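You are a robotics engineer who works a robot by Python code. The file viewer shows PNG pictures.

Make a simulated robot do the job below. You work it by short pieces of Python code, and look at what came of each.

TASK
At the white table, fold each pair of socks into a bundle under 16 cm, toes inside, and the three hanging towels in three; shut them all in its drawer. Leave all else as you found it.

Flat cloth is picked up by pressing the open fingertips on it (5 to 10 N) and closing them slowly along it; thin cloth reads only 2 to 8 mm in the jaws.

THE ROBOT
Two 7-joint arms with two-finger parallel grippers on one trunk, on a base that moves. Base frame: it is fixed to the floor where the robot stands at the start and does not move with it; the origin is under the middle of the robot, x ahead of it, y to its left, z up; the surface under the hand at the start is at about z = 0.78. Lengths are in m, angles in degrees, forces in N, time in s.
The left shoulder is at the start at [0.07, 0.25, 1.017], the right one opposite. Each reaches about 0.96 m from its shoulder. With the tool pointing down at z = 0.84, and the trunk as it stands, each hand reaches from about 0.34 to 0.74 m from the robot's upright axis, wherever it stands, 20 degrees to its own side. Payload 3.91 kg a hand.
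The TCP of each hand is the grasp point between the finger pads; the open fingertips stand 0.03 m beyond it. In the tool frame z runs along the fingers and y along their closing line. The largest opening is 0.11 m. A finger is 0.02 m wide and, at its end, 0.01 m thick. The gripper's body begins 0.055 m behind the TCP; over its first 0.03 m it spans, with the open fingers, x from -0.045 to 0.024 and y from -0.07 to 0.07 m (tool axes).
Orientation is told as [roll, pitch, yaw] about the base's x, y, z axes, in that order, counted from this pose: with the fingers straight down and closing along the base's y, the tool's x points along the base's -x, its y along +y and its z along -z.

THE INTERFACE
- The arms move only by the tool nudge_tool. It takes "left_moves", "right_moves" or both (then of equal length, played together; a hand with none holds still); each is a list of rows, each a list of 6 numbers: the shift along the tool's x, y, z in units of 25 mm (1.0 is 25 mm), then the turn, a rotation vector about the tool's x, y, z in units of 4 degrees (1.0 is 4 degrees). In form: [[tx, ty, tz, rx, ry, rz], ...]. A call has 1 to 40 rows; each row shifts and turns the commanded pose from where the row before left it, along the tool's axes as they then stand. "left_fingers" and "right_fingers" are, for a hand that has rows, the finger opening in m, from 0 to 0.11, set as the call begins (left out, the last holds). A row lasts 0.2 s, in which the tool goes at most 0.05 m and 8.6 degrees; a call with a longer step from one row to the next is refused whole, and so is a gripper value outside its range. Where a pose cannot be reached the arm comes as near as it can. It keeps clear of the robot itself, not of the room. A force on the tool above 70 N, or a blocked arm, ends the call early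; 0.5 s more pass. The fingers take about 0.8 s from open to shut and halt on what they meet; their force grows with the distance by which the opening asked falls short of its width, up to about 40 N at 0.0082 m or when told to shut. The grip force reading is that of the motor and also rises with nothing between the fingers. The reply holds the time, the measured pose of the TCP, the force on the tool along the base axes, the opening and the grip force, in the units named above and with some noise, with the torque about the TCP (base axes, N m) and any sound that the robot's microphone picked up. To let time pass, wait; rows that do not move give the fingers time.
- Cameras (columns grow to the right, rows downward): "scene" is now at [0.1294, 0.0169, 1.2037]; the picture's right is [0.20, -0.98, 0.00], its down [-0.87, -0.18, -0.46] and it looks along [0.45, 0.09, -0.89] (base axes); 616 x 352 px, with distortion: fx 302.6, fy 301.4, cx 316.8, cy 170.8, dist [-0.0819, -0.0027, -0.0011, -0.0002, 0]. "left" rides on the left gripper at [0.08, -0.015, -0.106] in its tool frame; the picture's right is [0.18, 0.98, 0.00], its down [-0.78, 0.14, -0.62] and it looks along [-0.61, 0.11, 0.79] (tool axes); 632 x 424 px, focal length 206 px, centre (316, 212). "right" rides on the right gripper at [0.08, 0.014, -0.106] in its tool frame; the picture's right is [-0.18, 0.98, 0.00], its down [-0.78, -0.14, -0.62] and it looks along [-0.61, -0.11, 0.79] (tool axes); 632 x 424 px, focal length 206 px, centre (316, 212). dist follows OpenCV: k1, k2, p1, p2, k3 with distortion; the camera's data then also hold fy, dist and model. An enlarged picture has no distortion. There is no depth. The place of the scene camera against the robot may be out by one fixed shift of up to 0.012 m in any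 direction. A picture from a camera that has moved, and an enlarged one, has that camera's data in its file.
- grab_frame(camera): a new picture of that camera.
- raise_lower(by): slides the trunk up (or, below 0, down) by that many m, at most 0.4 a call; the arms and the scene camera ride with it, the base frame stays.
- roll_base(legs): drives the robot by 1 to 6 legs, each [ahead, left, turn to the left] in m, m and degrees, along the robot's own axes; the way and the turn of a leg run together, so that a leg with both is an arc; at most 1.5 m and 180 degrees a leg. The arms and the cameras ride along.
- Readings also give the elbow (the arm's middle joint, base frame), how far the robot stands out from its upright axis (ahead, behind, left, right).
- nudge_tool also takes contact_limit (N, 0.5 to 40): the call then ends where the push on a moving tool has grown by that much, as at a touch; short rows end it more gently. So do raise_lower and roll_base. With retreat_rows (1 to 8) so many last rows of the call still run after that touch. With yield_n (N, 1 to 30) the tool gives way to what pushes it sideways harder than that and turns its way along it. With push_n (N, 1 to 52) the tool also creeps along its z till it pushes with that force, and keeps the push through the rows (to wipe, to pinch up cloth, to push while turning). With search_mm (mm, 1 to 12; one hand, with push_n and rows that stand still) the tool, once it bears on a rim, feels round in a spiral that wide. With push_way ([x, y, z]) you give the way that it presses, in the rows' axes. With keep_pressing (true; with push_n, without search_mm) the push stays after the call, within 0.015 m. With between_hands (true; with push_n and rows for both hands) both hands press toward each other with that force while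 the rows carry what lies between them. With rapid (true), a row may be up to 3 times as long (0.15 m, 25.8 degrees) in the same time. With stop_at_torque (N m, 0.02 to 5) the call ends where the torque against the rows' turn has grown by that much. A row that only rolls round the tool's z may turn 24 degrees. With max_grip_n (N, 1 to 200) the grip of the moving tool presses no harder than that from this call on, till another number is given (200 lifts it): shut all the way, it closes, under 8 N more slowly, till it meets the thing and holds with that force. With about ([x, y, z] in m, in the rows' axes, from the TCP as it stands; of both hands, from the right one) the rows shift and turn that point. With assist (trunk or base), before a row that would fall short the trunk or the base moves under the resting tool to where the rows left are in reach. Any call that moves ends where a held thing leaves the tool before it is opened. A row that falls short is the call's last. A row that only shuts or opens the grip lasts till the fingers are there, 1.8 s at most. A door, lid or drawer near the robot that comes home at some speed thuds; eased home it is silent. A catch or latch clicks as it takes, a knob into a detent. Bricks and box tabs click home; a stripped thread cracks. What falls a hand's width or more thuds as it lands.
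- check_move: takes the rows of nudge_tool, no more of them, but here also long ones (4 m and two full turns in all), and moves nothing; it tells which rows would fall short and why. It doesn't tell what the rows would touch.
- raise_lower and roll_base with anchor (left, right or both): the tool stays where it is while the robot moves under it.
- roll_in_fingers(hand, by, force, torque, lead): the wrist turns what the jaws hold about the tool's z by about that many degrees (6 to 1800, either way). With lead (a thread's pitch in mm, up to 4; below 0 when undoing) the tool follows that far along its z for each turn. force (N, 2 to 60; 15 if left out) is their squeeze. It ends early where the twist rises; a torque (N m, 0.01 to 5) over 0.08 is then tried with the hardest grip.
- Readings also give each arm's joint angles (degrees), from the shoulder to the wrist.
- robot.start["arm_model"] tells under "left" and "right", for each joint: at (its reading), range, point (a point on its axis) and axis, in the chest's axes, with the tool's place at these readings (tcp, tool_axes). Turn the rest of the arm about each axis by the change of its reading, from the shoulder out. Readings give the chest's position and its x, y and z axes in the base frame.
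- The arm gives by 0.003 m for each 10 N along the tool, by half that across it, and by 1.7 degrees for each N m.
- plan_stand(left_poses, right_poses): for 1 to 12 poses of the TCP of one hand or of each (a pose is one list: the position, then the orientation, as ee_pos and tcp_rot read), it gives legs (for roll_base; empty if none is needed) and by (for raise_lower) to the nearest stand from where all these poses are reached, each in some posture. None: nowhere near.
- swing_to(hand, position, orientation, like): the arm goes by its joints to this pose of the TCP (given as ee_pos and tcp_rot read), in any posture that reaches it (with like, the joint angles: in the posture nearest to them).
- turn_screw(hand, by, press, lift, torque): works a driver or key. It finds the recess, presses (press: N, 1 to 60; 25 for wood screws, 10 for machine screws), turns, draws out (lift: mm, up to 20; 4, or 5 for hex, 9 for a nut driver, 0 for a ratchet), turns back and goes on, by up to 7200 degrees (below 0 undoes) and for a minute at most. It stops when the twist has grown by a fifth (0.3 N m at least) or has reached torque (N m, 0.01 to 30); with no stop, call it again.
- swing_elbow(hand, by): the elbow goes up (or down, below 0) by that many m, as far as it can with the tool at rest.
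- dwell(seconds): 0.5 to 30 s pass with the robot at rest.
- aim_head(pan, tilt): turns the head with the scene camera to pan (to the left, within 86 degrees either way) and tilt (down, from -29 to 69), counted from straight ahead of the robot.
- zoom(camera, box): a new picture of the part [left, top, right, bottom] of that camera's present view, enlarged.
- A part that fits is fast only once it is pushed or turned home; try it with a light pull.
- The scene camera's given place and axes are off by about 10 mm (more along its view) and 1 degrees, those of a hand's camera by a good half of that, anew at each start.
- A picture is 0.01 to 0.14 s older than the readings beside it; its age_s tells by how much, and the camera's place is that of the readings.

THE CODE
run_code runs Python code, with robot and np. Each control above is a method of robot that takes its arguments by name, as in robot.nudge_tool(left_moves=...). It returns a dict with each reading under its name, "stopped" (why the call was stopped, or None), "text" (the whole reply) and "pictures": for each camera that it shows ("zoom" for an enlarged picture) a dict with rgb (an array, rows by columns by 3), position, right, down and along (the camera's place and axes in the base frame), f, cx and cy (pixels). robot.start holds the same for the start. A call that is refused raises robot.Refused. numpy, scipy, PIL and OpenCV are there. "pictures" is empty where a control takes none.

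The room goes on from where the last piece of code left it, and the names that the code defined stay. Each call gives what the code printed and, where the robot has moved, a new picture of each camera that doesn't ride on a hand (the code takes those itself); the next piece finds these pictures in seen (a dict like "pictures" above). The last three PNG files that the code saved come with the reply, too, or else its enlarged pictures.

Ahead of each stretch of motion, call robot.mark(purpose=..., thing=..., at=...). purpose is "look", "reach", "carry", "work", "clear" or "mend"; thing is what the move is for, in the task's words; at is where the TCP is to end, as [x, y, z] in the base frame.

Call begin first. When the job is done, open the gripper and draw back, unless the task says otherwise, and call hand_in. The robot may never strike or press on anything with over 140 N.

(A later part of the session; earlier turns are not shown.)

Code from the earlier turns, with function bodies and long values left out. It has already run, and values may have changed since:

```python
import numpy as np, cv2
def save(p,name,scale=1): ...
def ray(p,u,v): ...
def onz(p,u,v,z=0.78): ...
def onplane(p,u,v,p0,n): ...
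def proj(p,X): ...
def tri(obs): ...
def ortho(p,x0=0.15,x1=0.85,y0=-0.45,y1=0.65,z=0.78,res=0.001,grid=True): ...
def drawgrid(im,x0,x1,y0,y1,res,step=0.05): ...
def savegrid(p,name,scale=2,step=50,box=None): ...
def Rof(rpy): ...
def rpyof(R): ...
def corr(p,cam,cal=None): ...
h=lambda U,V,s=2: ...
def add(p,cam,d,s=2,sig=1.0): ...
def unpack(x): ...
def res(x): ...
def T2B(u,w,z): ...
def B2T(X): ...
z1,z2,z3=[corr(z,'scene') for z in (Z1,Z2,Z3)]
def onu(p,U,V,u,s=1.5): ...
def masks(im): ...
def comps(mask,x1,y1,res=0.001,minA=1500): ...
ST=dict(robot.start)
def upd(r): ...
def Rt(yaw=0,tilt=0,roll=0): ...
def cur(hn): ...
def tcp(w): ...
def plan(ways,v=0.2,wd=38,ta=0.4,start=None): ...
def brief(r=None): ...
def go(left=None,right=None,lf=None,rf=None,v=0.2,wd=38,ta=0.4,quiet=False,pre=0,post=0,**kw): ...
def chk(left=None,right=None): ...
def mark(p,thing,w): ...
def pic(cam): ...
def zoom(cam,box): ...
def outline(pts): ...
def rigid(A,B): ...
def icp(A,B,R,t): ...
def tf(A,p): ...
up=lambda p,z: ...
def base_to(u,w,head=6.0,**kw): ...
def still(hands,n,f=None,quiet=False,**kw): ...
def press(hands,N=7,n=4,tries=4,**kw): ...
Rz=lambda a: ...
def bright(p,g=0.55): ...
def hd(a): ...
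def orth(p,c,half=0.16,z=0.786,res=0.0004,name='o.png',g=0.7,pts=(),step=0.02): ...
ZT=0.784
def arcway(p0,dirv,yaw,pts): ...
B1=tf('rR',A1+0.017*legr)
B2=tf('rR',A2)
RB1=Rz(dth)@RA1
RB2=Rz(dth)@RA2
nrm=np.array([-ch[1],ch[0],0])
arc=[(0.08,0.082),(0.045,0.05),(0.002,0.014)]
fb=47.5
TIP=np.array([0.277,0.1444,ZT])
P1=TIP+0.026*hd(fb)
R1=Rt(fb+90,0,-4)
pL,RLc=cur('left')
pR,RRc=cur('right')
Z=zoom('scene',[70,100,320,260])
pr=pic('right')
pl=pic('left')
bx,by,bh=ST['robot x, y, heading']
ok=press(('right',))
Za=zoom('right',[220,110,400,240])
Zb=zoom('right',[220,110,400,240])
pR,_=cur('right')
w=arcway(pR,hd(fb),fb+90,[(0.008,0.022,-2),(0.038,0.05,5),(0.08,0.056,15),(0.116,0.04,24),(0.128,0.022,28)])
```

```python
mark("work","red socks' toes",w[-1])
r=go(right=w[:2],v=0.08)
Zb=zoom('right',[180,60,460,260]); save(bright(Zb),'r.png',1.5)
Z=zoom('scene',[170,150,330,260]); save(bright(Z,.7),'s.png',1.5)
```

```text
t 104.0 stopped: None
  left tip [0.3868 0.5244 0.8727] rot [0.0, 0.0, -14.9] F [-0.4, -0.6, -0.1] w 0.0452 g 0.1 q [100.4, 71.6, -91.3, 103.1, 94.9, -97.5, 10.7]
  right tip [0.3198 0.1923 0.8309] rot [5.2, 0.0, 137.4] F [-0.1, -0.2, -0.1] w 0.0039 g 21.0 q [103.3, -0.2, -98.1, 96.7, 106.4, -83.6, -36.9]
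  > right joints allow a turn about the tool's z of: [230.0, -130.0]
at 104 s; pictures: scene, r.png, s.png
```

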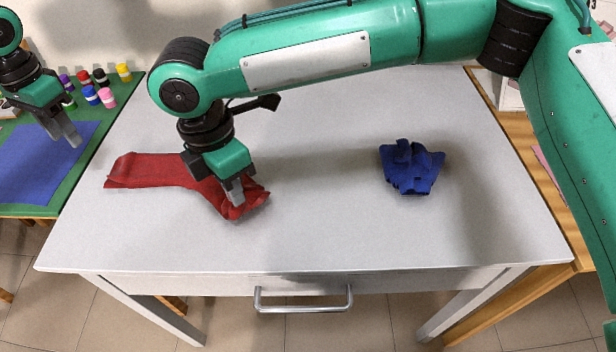

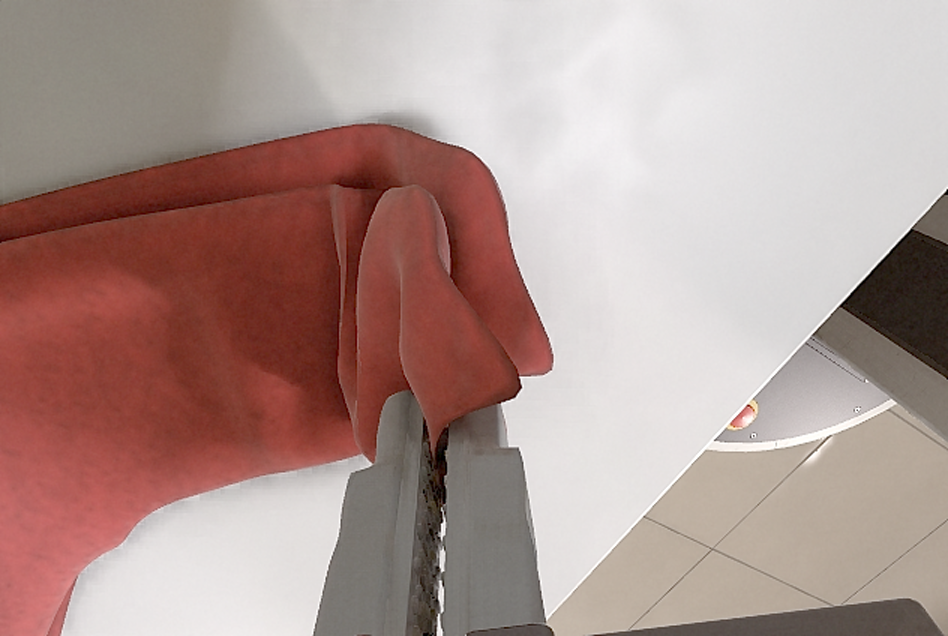

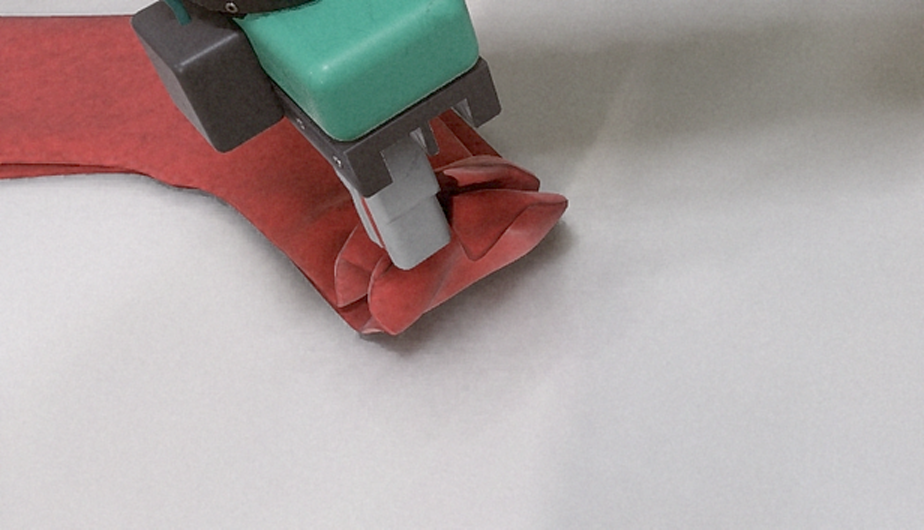

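```python
r=go(right=w[2:],v=0.09)
pR,RRc=cur('right')
mark("clear","red socks' toes",(pR-0.035*RRc[:,2],RRc))
still(('right',),2,f=0.026,quiet=True)
r=go(right=[(pR-0.035*RRc[:,2],RRc),(pR+[0.015,-0.04,0.075],Rt(128,0,16)),(np.array([0.40,-0.06,0.91]),Rt(100,0,0))],v=0.18)
Z=zoom('scene',[80,110,320,260]); orth(Z,[0.38,0.33],z=0.789); save(bright(Z,.7),'s.png',1.5)
```

```text
t 106.3 stopped: None
  left tip [0.3868 0.5242 0.8728] rot [0.0, 0.0, -14.9] F [-0.5, -0.6, 0.0] w 0.0452 g 0.1 q [100.5, 71.6, -91.3, 103.2, 95.0, -97.5, 10.8]
  right tip [0.3823 0.2585 0.8059] rot [27.6, 0.0, 137.4] F [0.3, -0.9, 0.2] w 0.0039 g 20.9 q [95.3, -21.0, -102.1, 50.4, 116.1, -106.5, -60.2]
  > right joints allow a turn about the tool's z of: [230.0, -110.0]
t 110.6 stopped: None
  left tip [0.3865 0.5241 0.873 ] rot [0.0, 0.0, -14.9] F [-0.5, -0.4, 0.1] w 0.0452 g 0.0 q [100.4, 71.7, -91.3, 103.0, 95.0, -97.4, 10.6]
  right tip [ 0.3989 -0.06    0.911 ] rot [-0.2, 0.1, 100.2] F [0.1, -0.1, -0.2] w 0.0259 g 0.0 q [106.4, 39.4, -91.3, 115.6, 105.0, -92.7, -17.7]
  > right joints allow a turn about the tool's z of: [210.0, -150.0]
at 111 s; pictures: scene, o.png, s.png
```

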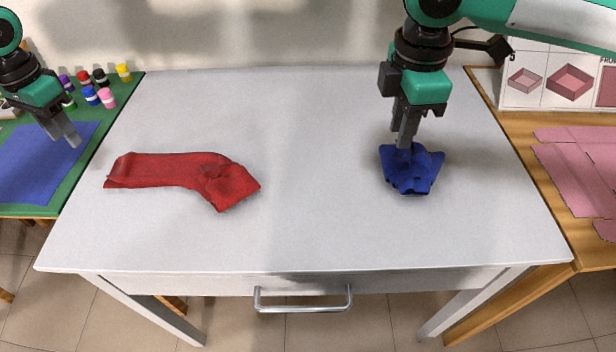

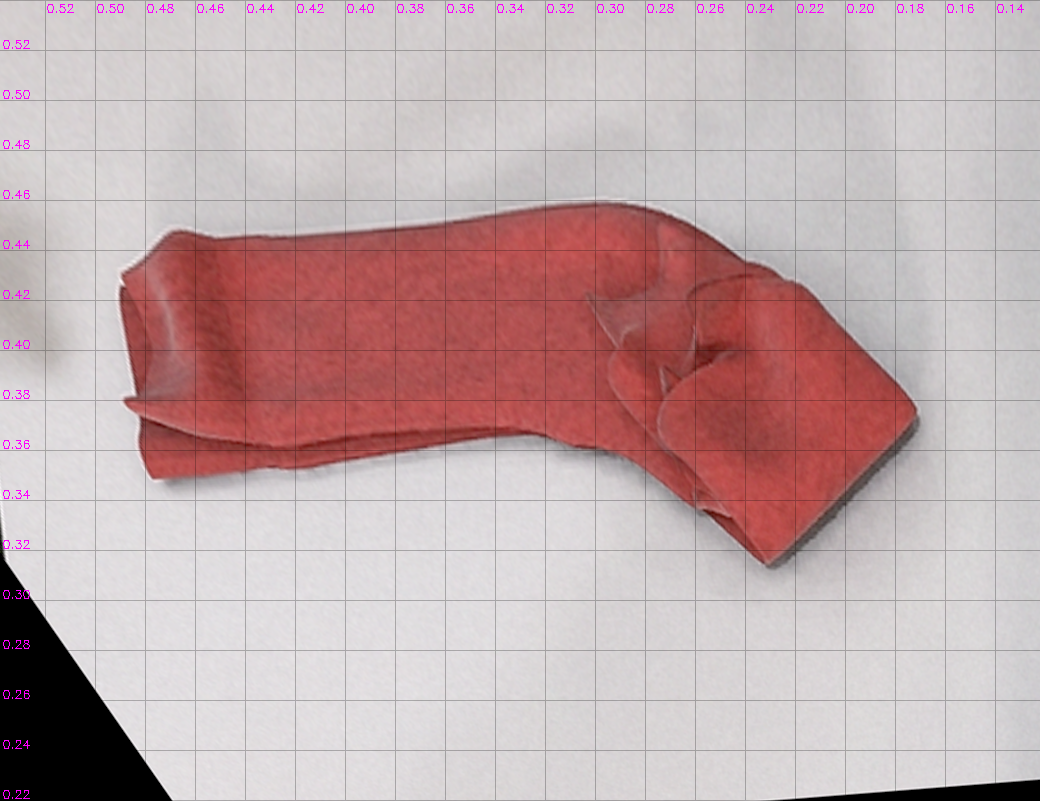

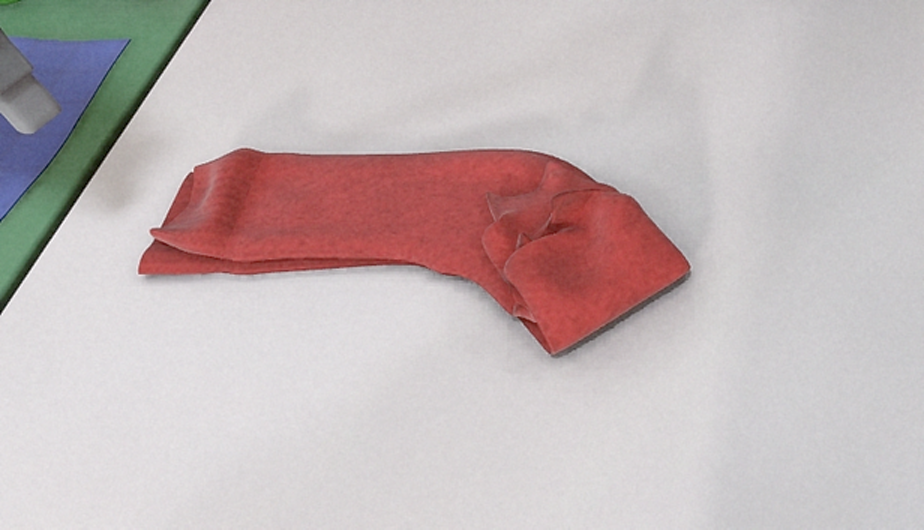

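```python
cm=np.array([0.345,0.202,0.781]); fa=46.
P2=cm+0.015*hd(fa); R2=Rt(fa-90,0,7)
mark("reach","red socks' fold",(P2,R2))
w=[(P2+[0.01,0.07,0.065],Rt(fa-85,0,5)),(up(P2,0.03),R2),(up(P2,0.008),R2)]
chk(left=w)
r=go(left=w,lf=0.045,v=0.18,quiet=True)
mark("work","red socks' fold",(P2,R2))
ok=press(('left',))
Za=zoom('left',[220,90,440,240])
if ok: r=still(('left',),5,f=0.0,push_n=7,max_grip_n=20)
Zb=zoom('left',[220,90,440,240]); save(np.hstack([bright(Za),bright(Zb)]),'r.png',1)
Z=zoom('scene',[80,110,320,260]); orth(Z,[0.38,0.33],z=0.789,pts=[cur('left')[0]])
pl=pic('left'); orth(pl,[0.38,0.33],z=0.786,name='l.png',pts=[cur('left')[0]]);
```

```text
every row is in reach
t 115.7 stopped: None
  left tip [0.3562 0.2135 0.7834] rot [7.4, 0.2, -44.0] F [-1.8, -0.9, 4.6] w 0.0451 g 0.1 q [93.1, 39.5, -96.3, 123.4, 83.4, -89.3, 33.9]
  right tip [ 0.3988 -0.0609  0.9109] rot [-0.1, 0.2, 100.3] F [0.5, 0.1, 0.3] w 0.0259 g 0.1 q [106.4, 39.3, -91.4, 115.6, 105.0, -92.7, -17.7]
  > left joints allow a turn about the tool's z of: [200.0, -140.0]
t 119.3 stopped: None
  left tip [0.3565 0.2142 0.7844] rot [7.0, 0.0, -43.8] F [-1.3, 0.3, 7.2] w 0.0046 g 21.6 q [93.0, 39.8, -96.0, 123.3, 83.7, -89.2, 33.7]
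  right tip [ 0.3987 -0.0607  0.911 ] rot [-0.1, 0.2, 100.3] F [0.5, 0.1, 0.3] w 0.0259 g 0.1 q [106.4, 39.3, -91.4, 115.5, 105.0, -92.7, -17.7]
  > left joints allow a turn about the tool's z of: [200.0, -140.0]
at 119 s; pictures: scene, r.png, o.png, l.png
```

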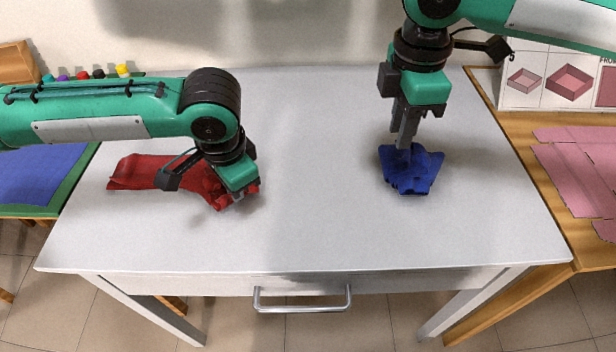

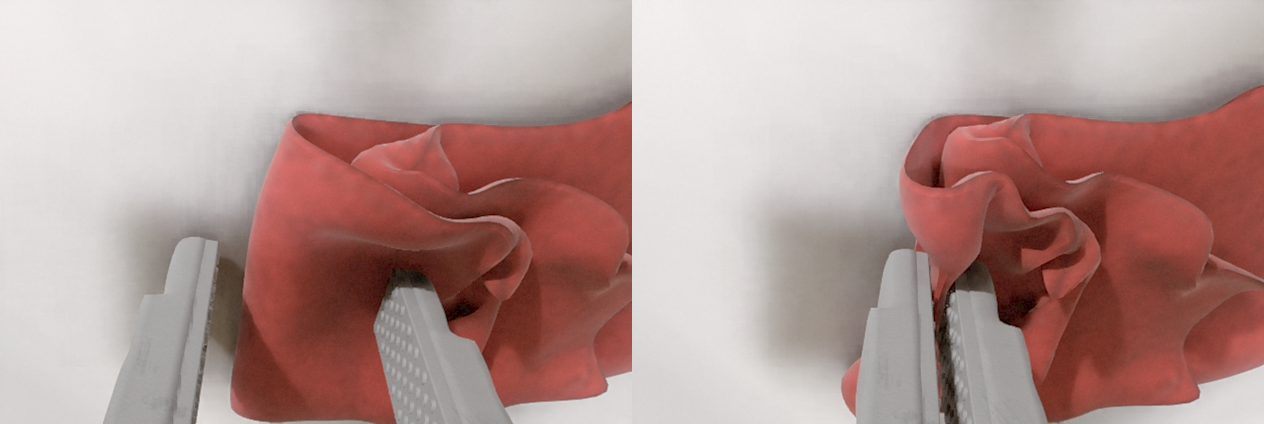

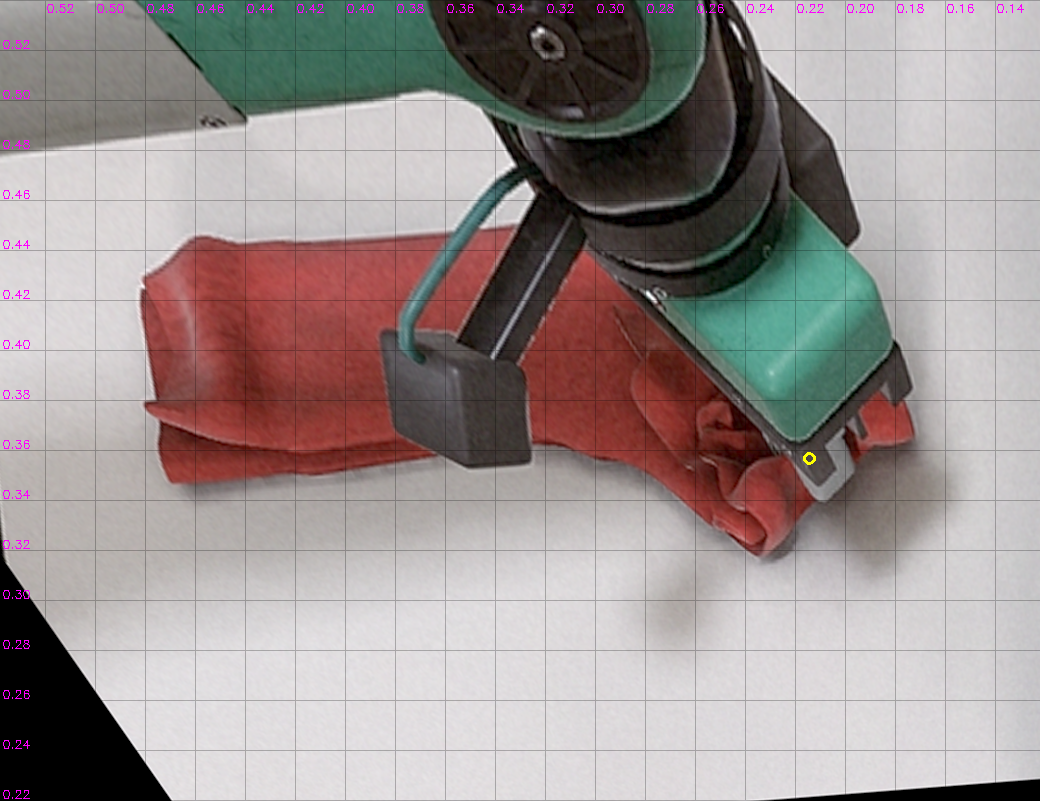

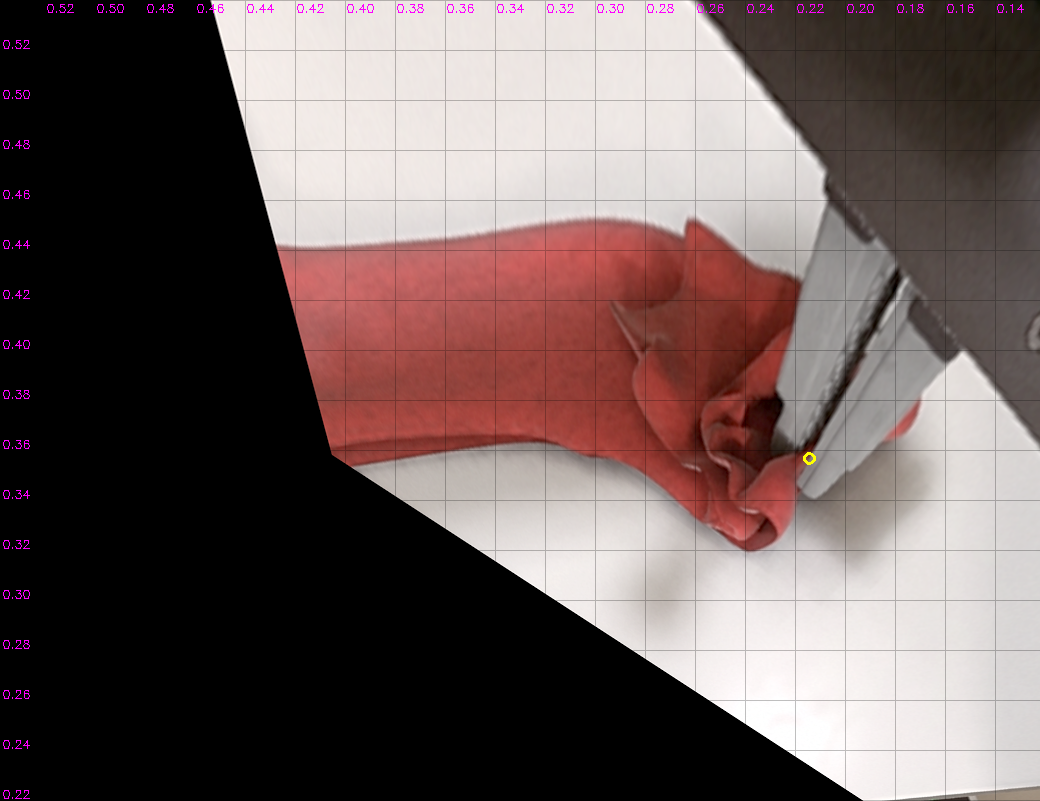

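```python
pL,_=cur('left'); n=hd(72); y0=fa-90
pts=[(0.007,0.024,4,3),(0.038,0.055,-2,15),(0.083,0.064,-10,32),(0.126,0.046,-19,47),(0.143,0.026,-24,53)]
w=[(np.array([pL[0],pL[1],0.781])+d*n+[0,0,z],Rt(y0+dy,0,ro)) for d,z,ro,dy in pts]
chk(left=w)
mark("work","red socks' fold",w[-1])
r=go(left=w,v=0.09)
Zb=zoom('left',[180,70,480,270]); save(bright(Zb),'r.png',1.5)
Z=zoom('scene',[80,110,280,240]); save(bright(Z,.7),'s.png',1.5)
```

```text
every row is in reach
t 123.0 stopped: None
  left tip [0.4007 0.3499 0.8043] rot [-23.8, 0.1, 8.8] F [-0.5, -0.3, 0.5] w 0.0045 g 21.0 q [86.3, 66.2, -87.1, 110.8, 105.0, -72.7, 44.7]
  right tip [ 0.399  -0.0597  0.911 ] rot [-0.1, 0.2, 100.3] F [0.6, 0.0, 0.1] w 0.0259 g 0.0 q [106.5, 39.3, -91.3, 115.5, 105.1, -92.9, -17.8]
  > left joints allow a turn about the tool's z of: [210.0, -130.0]
at 124 s; pictures: scene, r.png, s.png
```

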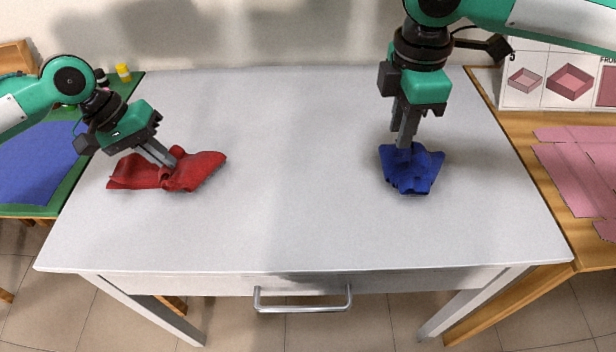

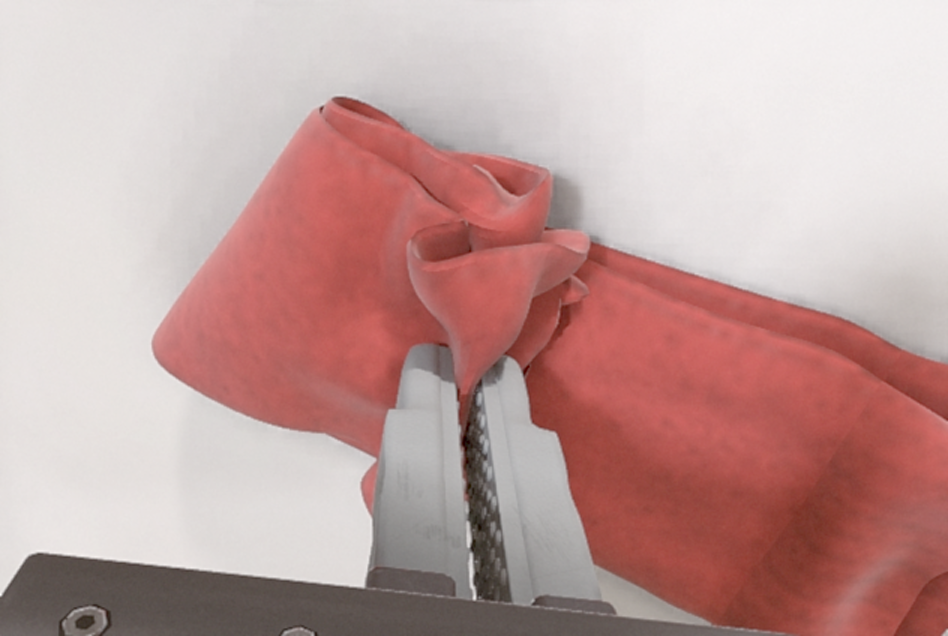

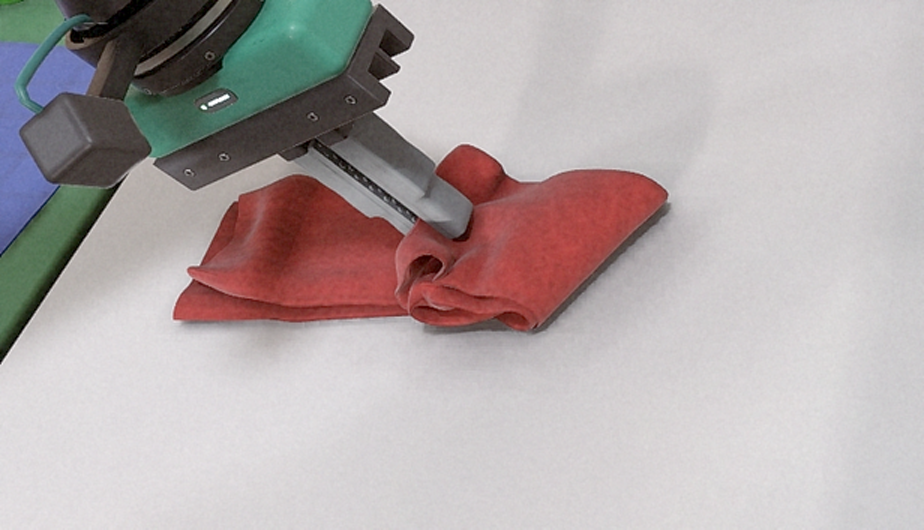

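```python
pL,RLc=cur('left')
mark("clear","red socks",(pL-0.035*RLc[:,2],RLc))
still(('left',),2,f=0.026,quiet=True)
P3=np.array([0.391,0.4745,0.781])+0.015*hd(-82); R3=Rt(8,0,-3)
mark("reach","red socks' cuffs",(P3,R3))
r=go(left=[(pL-0.035*RLc[:,2],RLc),(P3+[0,-0.035,0.06],Rt(8,0,-12)),(up(P3,0.03),R3)],v=0.15)
Z=zoom('scene',[70,110,280,240]); orth(Z,[0.40,0.37],half=0.12,z=0.789,pts=[P3]); save(bright(Z,.7),'s.png',1.5)
pl=pic('left'); save(pl,'l.png',1.5)
```

```text
t 126.5 stopped: None
  left tip [0.3935 0.4596 0.8106] rot [-3.1, 0.2, 8.0] F [-0.2, -0.4, 0.2] w 0.0255 g 0.1 q [92.2, 68.3, -90.8, 107.6, 93.4, -88.9, 41.2]
  right tip [ 0.399  -0.0595  0.9111] rot [-0.1, 0.2, 100.3] F [0.3, 0.3, -0.2] w 0.0259 g 0.0 q [106.4, 39.3, -91.4, 115.6, 105.0, -92.7, -17.7]
  > left joints allow a turn about the tool's z of: [210.0, -130.0]
at 126 s; pictures: scene, o.png, s.png, l.png
```

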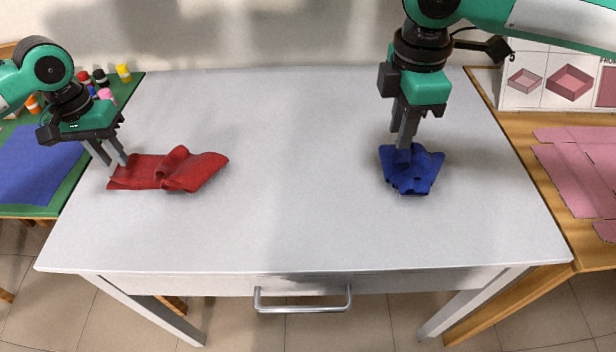

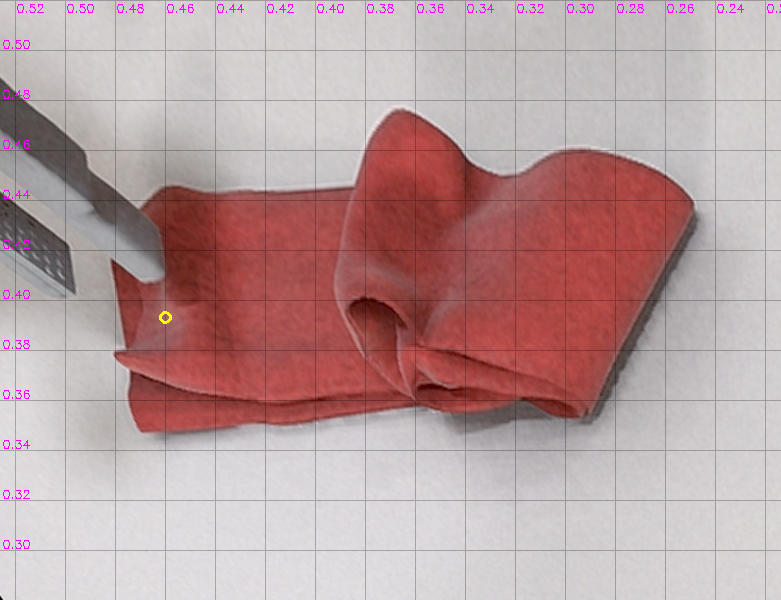

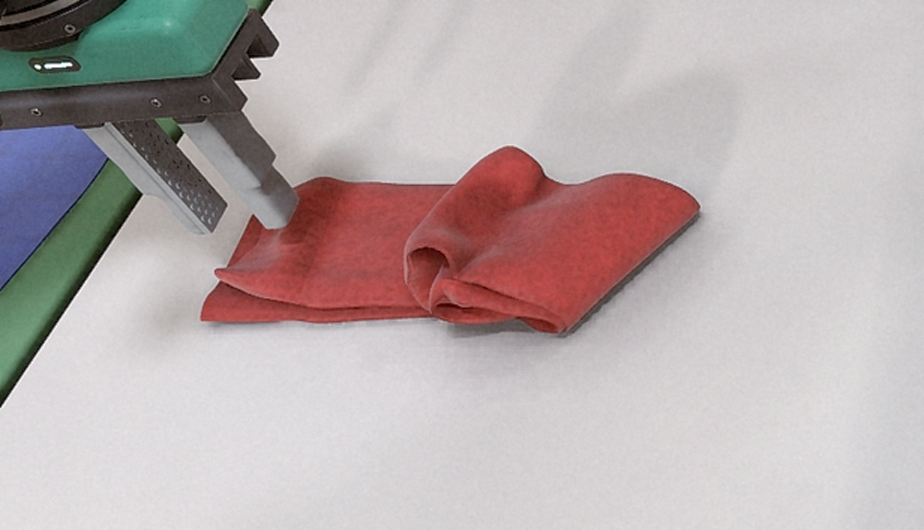

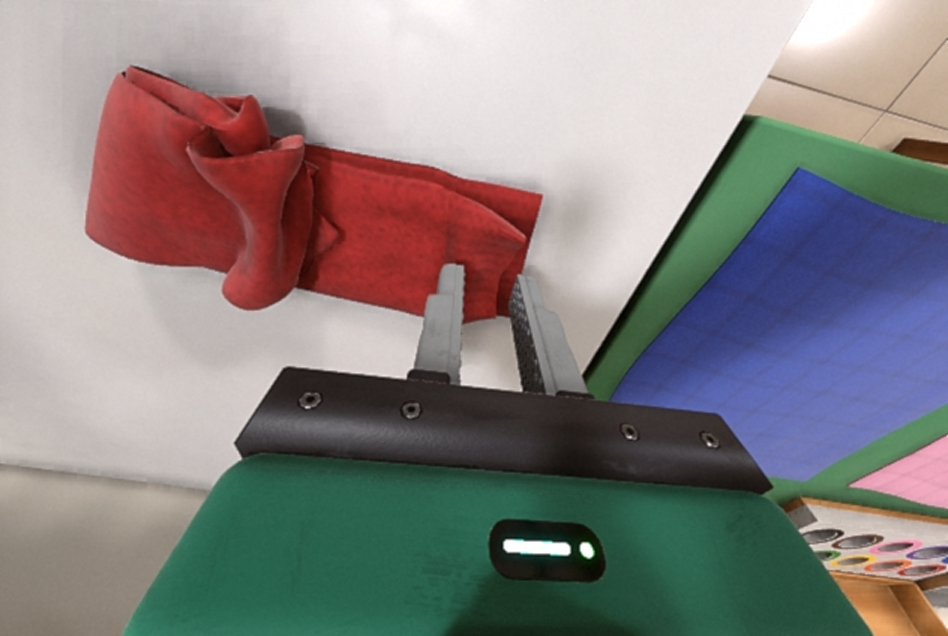

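```python
P3=np.array([0.396,0.457,0.781])
mark("work","red socks' cuffs",(P3,R3))
r=go(left=[(up(P3,0.005),R3)],lf=0.044,v=0.05,quiet=True)
ok=press(('left',))
Za=zoom('left',[200,100,440,260])
if ok: r=still(('left',),5,f=0.0,push_n=7,max_grip_n=20)
Zb=zoom('left',[200,100,440,260]); save(np.hstack([Za['rgb'],Zb['rgb']]),'r.png',1)
Z=zoom('scene',[70,110,280,240]); orth(Z,[0.40,0.37],half=0.12,z=0.789,pts=[cur('left')[0]])
```

```text
t 128.8 stopped: None
  left tip [0.3961 0.4575 0.7816] rot [-2.9, -0.3, 8.0] F [-0.8, 1.0, 7.1] w 0.0445 g 0.7 q [89.2, 67.8, -91.6, 107.5, 90.9, -85.6, 41.5]
  right tip [ 0.3987 -0.0598  0.9111] rot [-0.1, 0.2, 100.3] F [0.3, 0.4, -0.3] w 0.0259 g 0.0 q [106.3, 39.3, -91.4, 115.5, 105.0, -92.7, -17.8]
  > left joints allow a turn about the tool's z of: [210.0, -130.0]
t 131.8 stopped: None
  left tip [0.3967 0.4564 0.7815] rot [-3.1, -0.6, 8.0] F [0.5, -0.5, 6.5] w 0.0064 g 19.9 q [89.0, 67.9, -91.4, 107.7, 90.8, -85.3, 41.5]
  right tip [ 0.399 -0.06   0.911] rot [-0.1, 0.2, 100.3] F [0.5, 0.3, -0.4] w 0.0259 g 0.1 q [106.3, 39.3, -91.4, 115.5, 105.0, -92.7, -17.8]
  > left joints allow a turn about the tool's z of: [210.0, -130.0]
at 132 s; pictures: scene, r.png, o.png
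```

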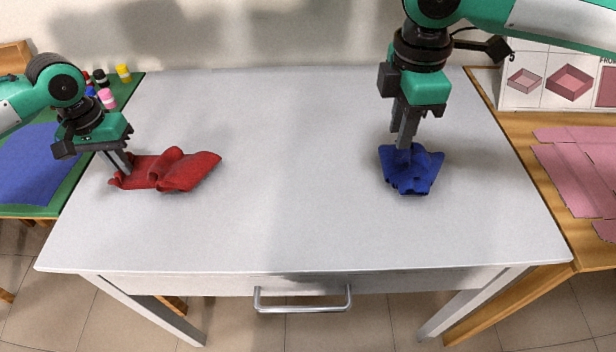

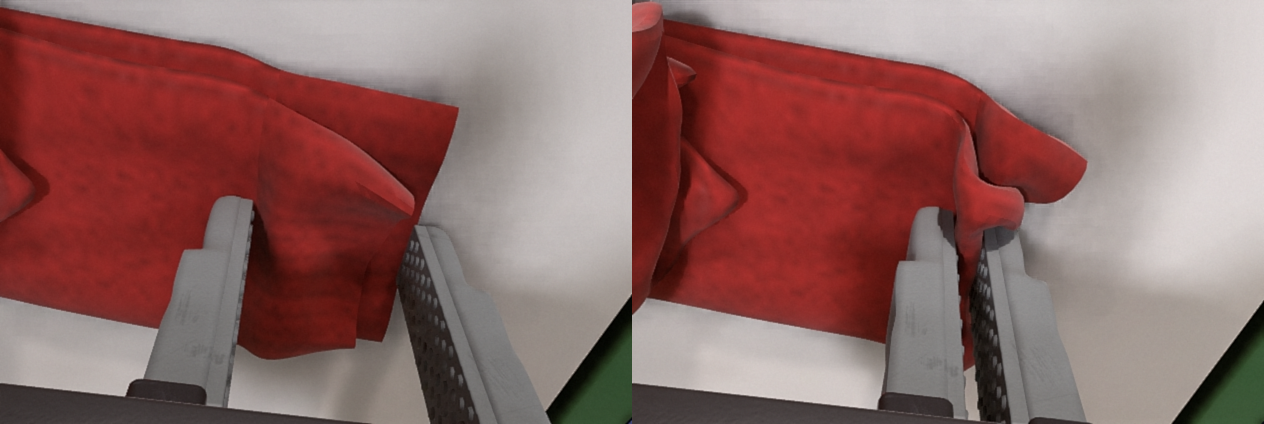

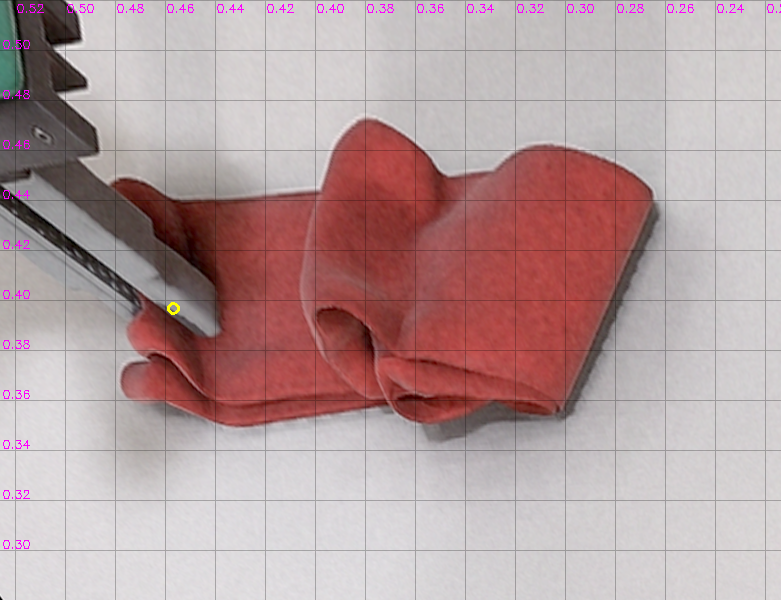

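```python
pL,_=cur('left')
pts=[(0.007,0.02,-2),(0.034,0.055,3),(0.075,0.068,10),(0.115,0.054,19),(0.138,0.032,26)]
w=[(np.array([pL[0],pL[1],0.781])+d*hd(-85)+[0,0,z],Rt(6,0,ro)) for d,z,ro in pts]
chk(left=w)
mark("work","red socks' cuffs",w[-1])
r=go(left=w,v=0.09)
Zb=zoom('left',[180,80,480,280]); save(Zb,'r.png',1.5)
Z=zoom('scene',[100,110,260,220]); save(bright(Z,.7),'s.png',1.5)
```

```text
every row is in reach
t 134.7 stopped: None
  left tip [0.408  0.3193 0.8092] rot [26.2, 0.2, 6.0] F [-0.4, 0.0, 0.6] w 0.0063 g 20.2 q [104.1, 37.2, -109.4, 109.7, 88.2, -100.8, 69.9]
  right tip [ 0.3989 -0.0608  0.911 ] rot [-0.1, 0.2, 100.3] F [0.3, 0.1, -0.2] w 0.0259 g 0.1 q [106.4, 39.3, -91.4, 115.6, 105.0, -92.8, -17.7]
  > left joints allow a turn about the tool's z of: [240.0, -100.0]
at 136 s; pictures: scene, r.png, s.png
```

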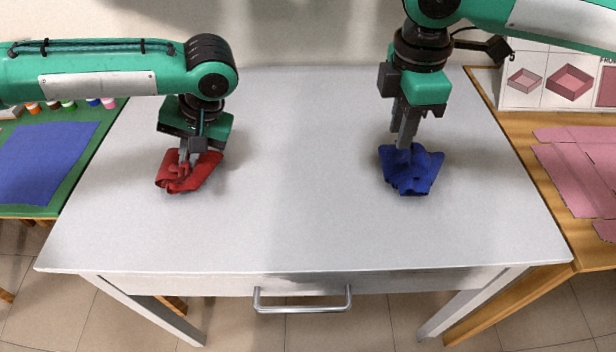

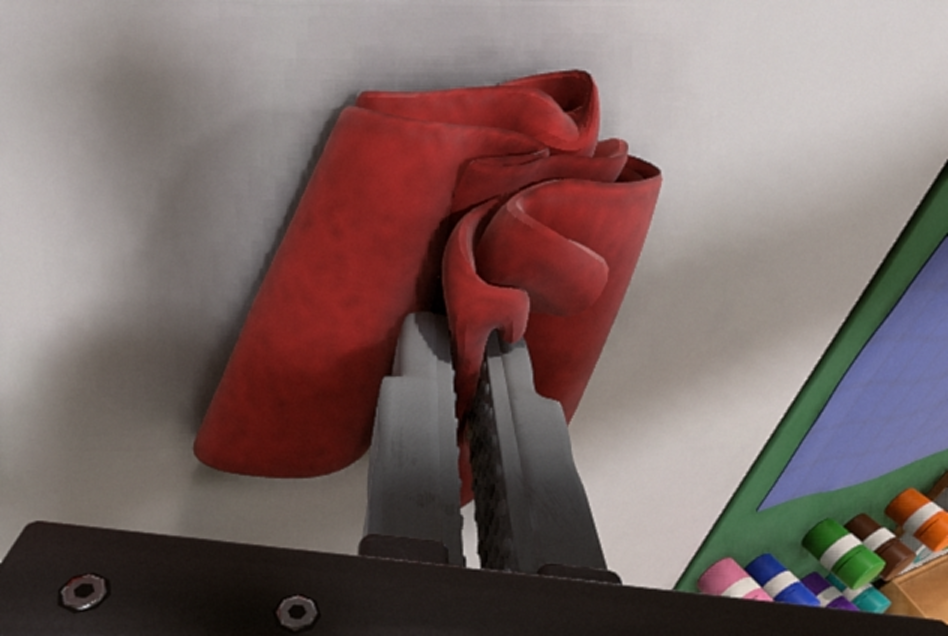

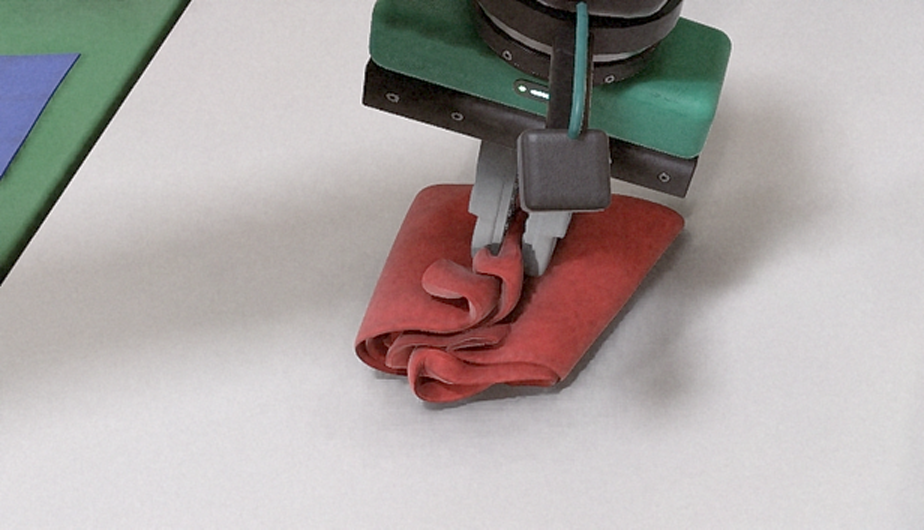

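```python
pL,RLc=cur('left')
mark("clear","red socks",(pL-0.04*RLc[:,2],RLc))
still(('left',),2,f=0.024,quiet=True)
r=go(left=[(pL-0.04*RLc[:,2],RLc),(pL+[0.01,-0.015,0.10],Rt(6,0,8))],v=0.15)
Z=zoom('scene',[120,120,260,210]); save(bright(Z,.7),'s.png',1.5)
pl=pic('left');pr=pic('right'); save(np.hstack([bright(pl,.8),bright(pr,.8)]),'r.png',1)
ZH=zoom('scene',[235,262,375,330])
orth(pl,[0.405,0.33],half=0.1,z=0.795,name='o.png');
```

```text
t 143.9 stopped: None
  left tip [0.419  0.3038 0.9092] rot [8.2, 0.0, 5.9] F [-0.4, -0.2, -0.1] w 0.0243 g 0.2 q [112.1, 43.7, -101.8, 107.4, 102.1, -96.0, 61.6]
  right tip [ 0.3996 -0.0609  0.9109] rot [-0.1, 0.2, 100.3] F [0.0, 0.0, -0.2] w 0.0259 g 0.0 q [106.3, 39.3, -91.4, 115.6, 104.9, -92.7, -17.8]
  > left joints allow a turn about the tool's z of: [230.0, -110.0]
at 144 s; pictures: scene, s.png, r.png, o.png
```

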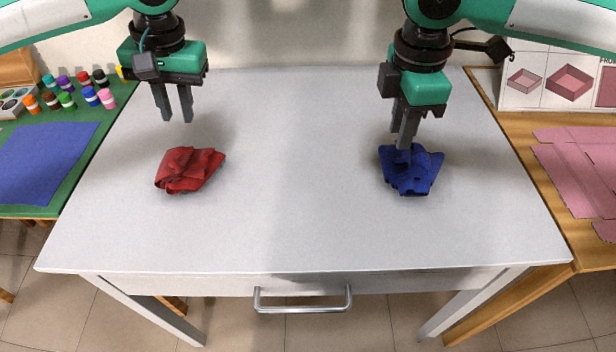

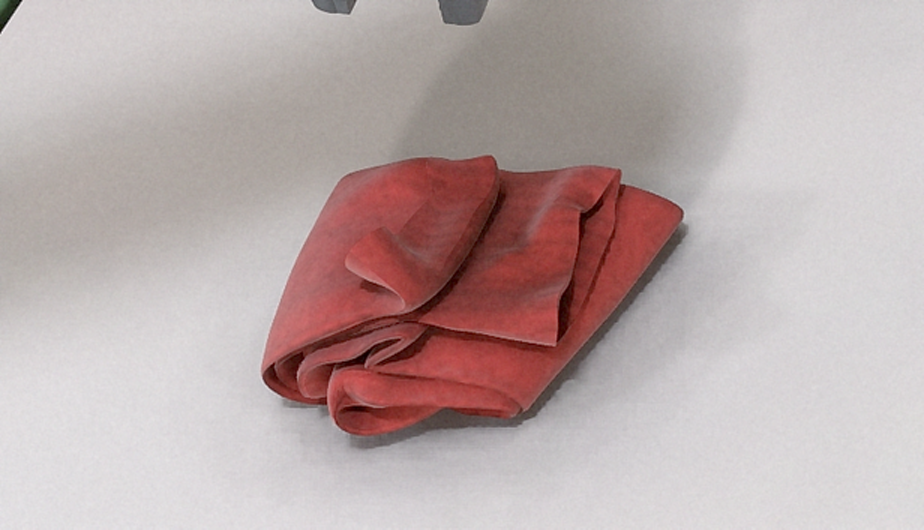

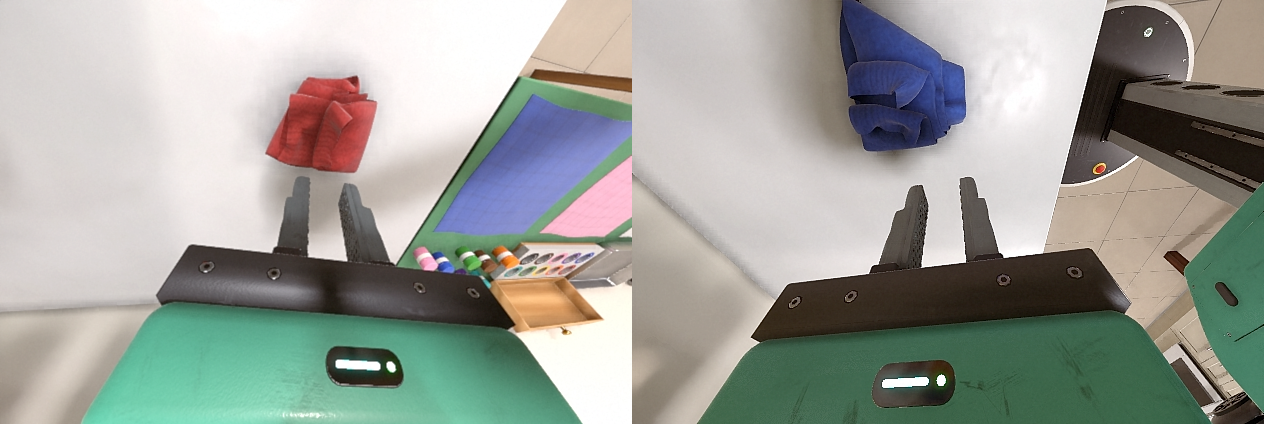

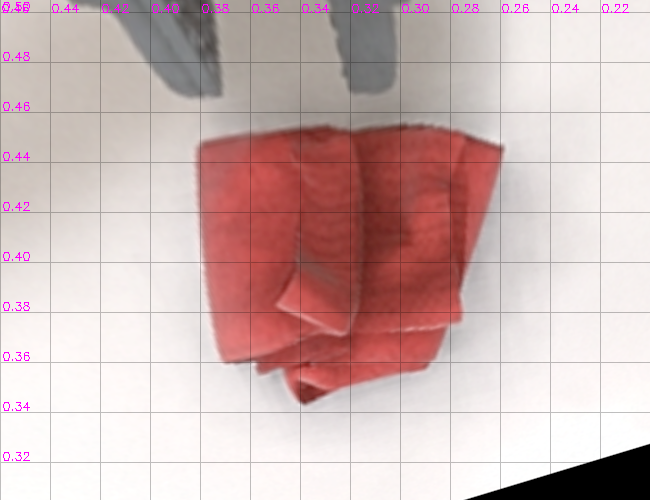

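```python
prb=pr
for xr in (-0.09,0.15):
    bx,by,bh=ST['robot x, y, heading']
    print(xr,[Rz(-bh)@(onplane(prb,*q,np.array([bx,by,0])+xr*hd(bh),hd(bh))-[bx,by,0]) for q in((553,270),(630,183),(565,325))])
robot.mark(purpose="reach",thing="middle towel",at=[0.33,0.32,0.94])
r=base_to(-0.415,0.0)
r=upd(robot.aim_head(pan=0,tilt=30)); brief(r)
PS=pic('scene'); save(PS,'s.png',2)
ZT1=zoom('scene',[205,0,415,120]); save(ZT1,'z1.png',1.5)
```

```text
-0.09 [array([-0.09  ,  0.3001,  0.7043]), array([-0.09  ,  0.0421,  0.6972]), array([-0.09  ,  0.3968,  0.8007])]
0.15 [array([0.15  , 0.0839, 0.8461]), array([ 0.15  , -0.0657,  0.842 ]), array([0.15 , 0.14 , 0.902])]
base [-0.4134 -0.0011] 6.2 None
t 146.8 stopped: None
  left tip [0.3332 0.3238 0.909 ] rot [8.3, 0.0, 6.0] F [-0.5, -0.5, -0.1] w 0.0243 g 0.2 q [112.1, 43.7, -101.8, 107.5, 102.1, -96.1, 61.6]
  right tip [ 0.3148 -0.0405  0.9108] rot [0.0, 0.2, 99.9] F [-0.1, 0.1, 0.1] w 0.0259 g 0.0 q [106.3, 39.3, -91.4, 115.5, 104.9, -92.7, -17.4]
at 147 s; pictures: scene, s.png, z1.png
```

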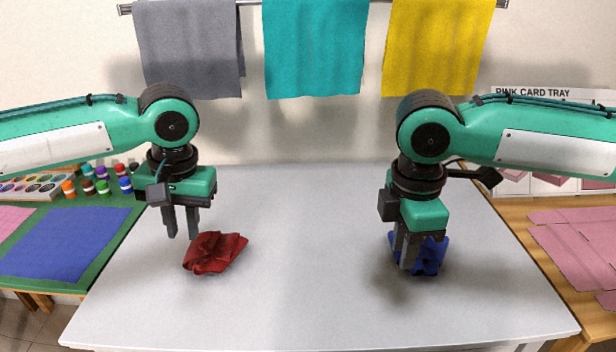

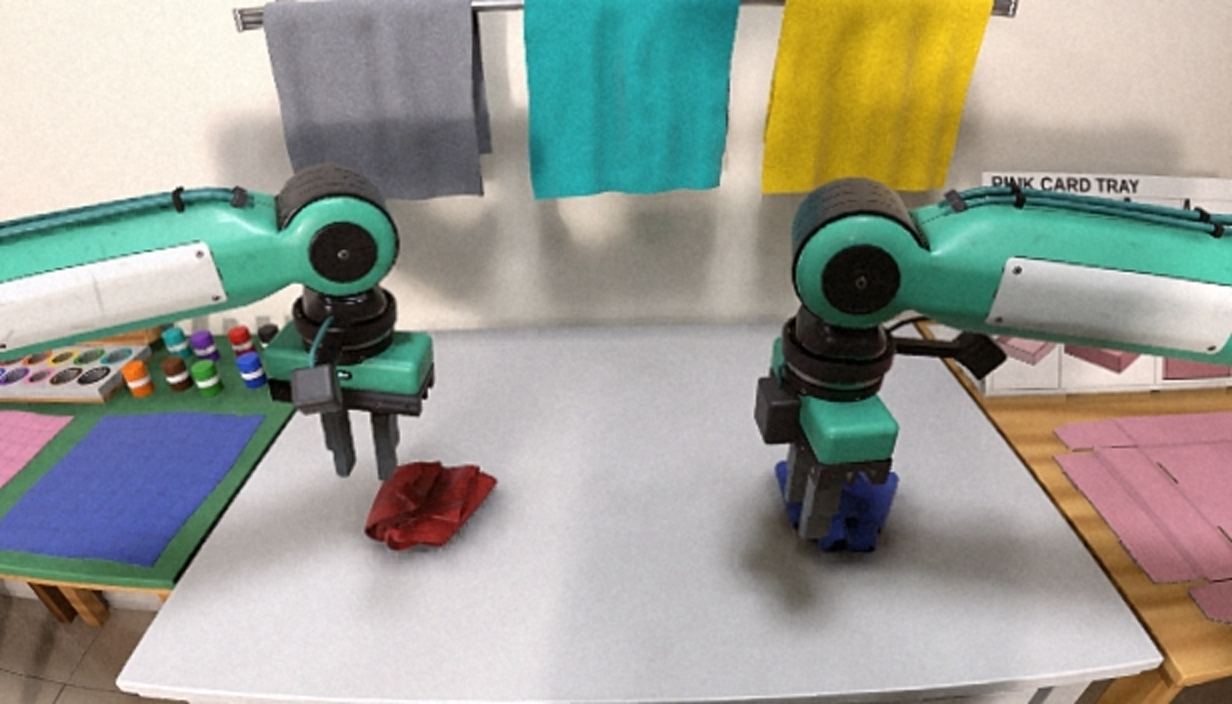

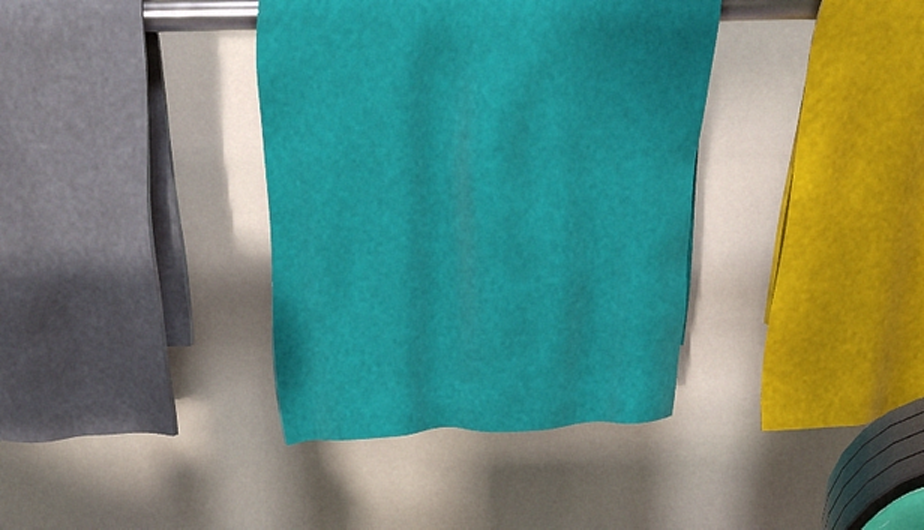

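```python
ps=PS
for nm,a_,b_ in (('tealL',(z2,254,489),(ZT1,288,444)),('tealR',(z2,645,469),(ZT1,671,414)),('tealBackR',(z2,659,398),(ZT1,684,345)),('greyR',(z1,697,482),(ZT1,177,435)),('greyBackR',(z1,717,401),(ZT1,192,346)),('yelL',(z3,138,491),(ZT1,762,431))):
    Xw,e=tri([(a_[0],*h(a_[1],a_[2],1.5)),(b_[0],*h(b_[1],b_[2],1.5))]); print(nm,B2T(Xw),np.round(e,4))
def RU(hn,a,splay=0):
    # closing along the table's depth; a = angle of the fingers from straight down toward the wall
    return Rt(-84+splay,0,a) if hn=='left' else Rt(96-splay,0,-a)
def pair(pts,wc=0.0,half=0.093):
    return dict(left=[(T2B(u,wc+half,z),RU('left',a)) for u,z,a in pts],right=[(T2B(u,wc-half,z),RU('right',a)) for u,z,a in pts])
pts=[(0.26,0.95,50),(0.40,0.99,125),(0.49,1.06,130),(0.33,1.16,100),(0.16,1.28,60),(0.33,1.2,40),(0.05,0.9,0),(0.17,0.80,-25)]
chk(**pair(pts[:3]))
chk(**pair(pts));
```

```text
tealL [0.471  0.1106 1.0352] [0.0006 0.0006]
tealR [ 0.471  -0.1113  1.0481] [0.0007 0.0007]
tealBackR [ 0.4888 -0.1189  1.0828] [0.0002 0.0002]
greyR [0.4659 0.1729 1.0438] [0.0002 0.0002]
greyBackR [0.5014 0.165  1.0848] [0.0005 0.0005]
yelL [ 0.4698 -0.1641  1.0376] [0.0002 0.0002]
every row is in reach
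every row is in reach
at 147 s; pictures: scene
```

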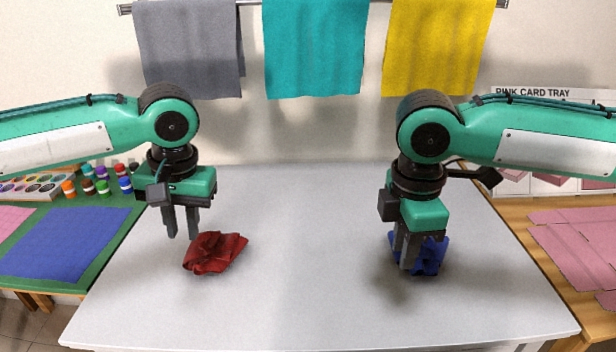

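```python
wl=[(T2B(0.24,0.15,0.94),Rt(-50,0,45)),(T2B(0.34,0.105,0.965),RU('left',95,4)),(T2B(0.42,0.092,0.995),RU('left',128))]
wr=[(T2B(0.22,-0.13,0.94),RU('right',45)),(T2B(0.34,-0.105,0.97),RU('right',95)),(T2B(0.42,-0.092,1.005),RU('right',128))]
chk(wl,wr)
mark("reach","middle towel",(T2B(0.472,0.092,1.06),RU('left',128)))
r=go(left=wl,right=wr,lf=0.07,rf=0.07,wd=40)
pl=pic('left');pr=pic('right'); save(pl,'l.png',1.5); save(pr,'r.png',1.5)
print(ST['left_elbow'],ST['right_elbow'])
```

```text
every row is in reach
t 152.3 stopped: None
  left tip [0.6319 0.2198 0.9952] rot [127.9, -0.2, -84.0] F [-0.4, -0.7, 0.3] w 0.0705 g 0.1 q [94.8, 16.5, -123.3, 77.3, -36.4, -85.7, 44.1]
  right tip [0.6511 0.0355 1.0054] rot [-128.2, 0.1, 96.1] F [2.5, 2.6, 0.8] w 0.07 g 0.1 q [88.3, 20.8, -110.3, 78.1, -45.3, -79.8, 37.0]
  > left joints allow a turn about the tool's z of: [230.0, -140.0]
  > right joints allow a turn about the tool's z of: [150.0, -230.0]
[0.2311, 0.4351, 1.0432] [0.3021, -0.2838, 1.0028]
at 152 s; pictures: scene, l.png, r.png
```

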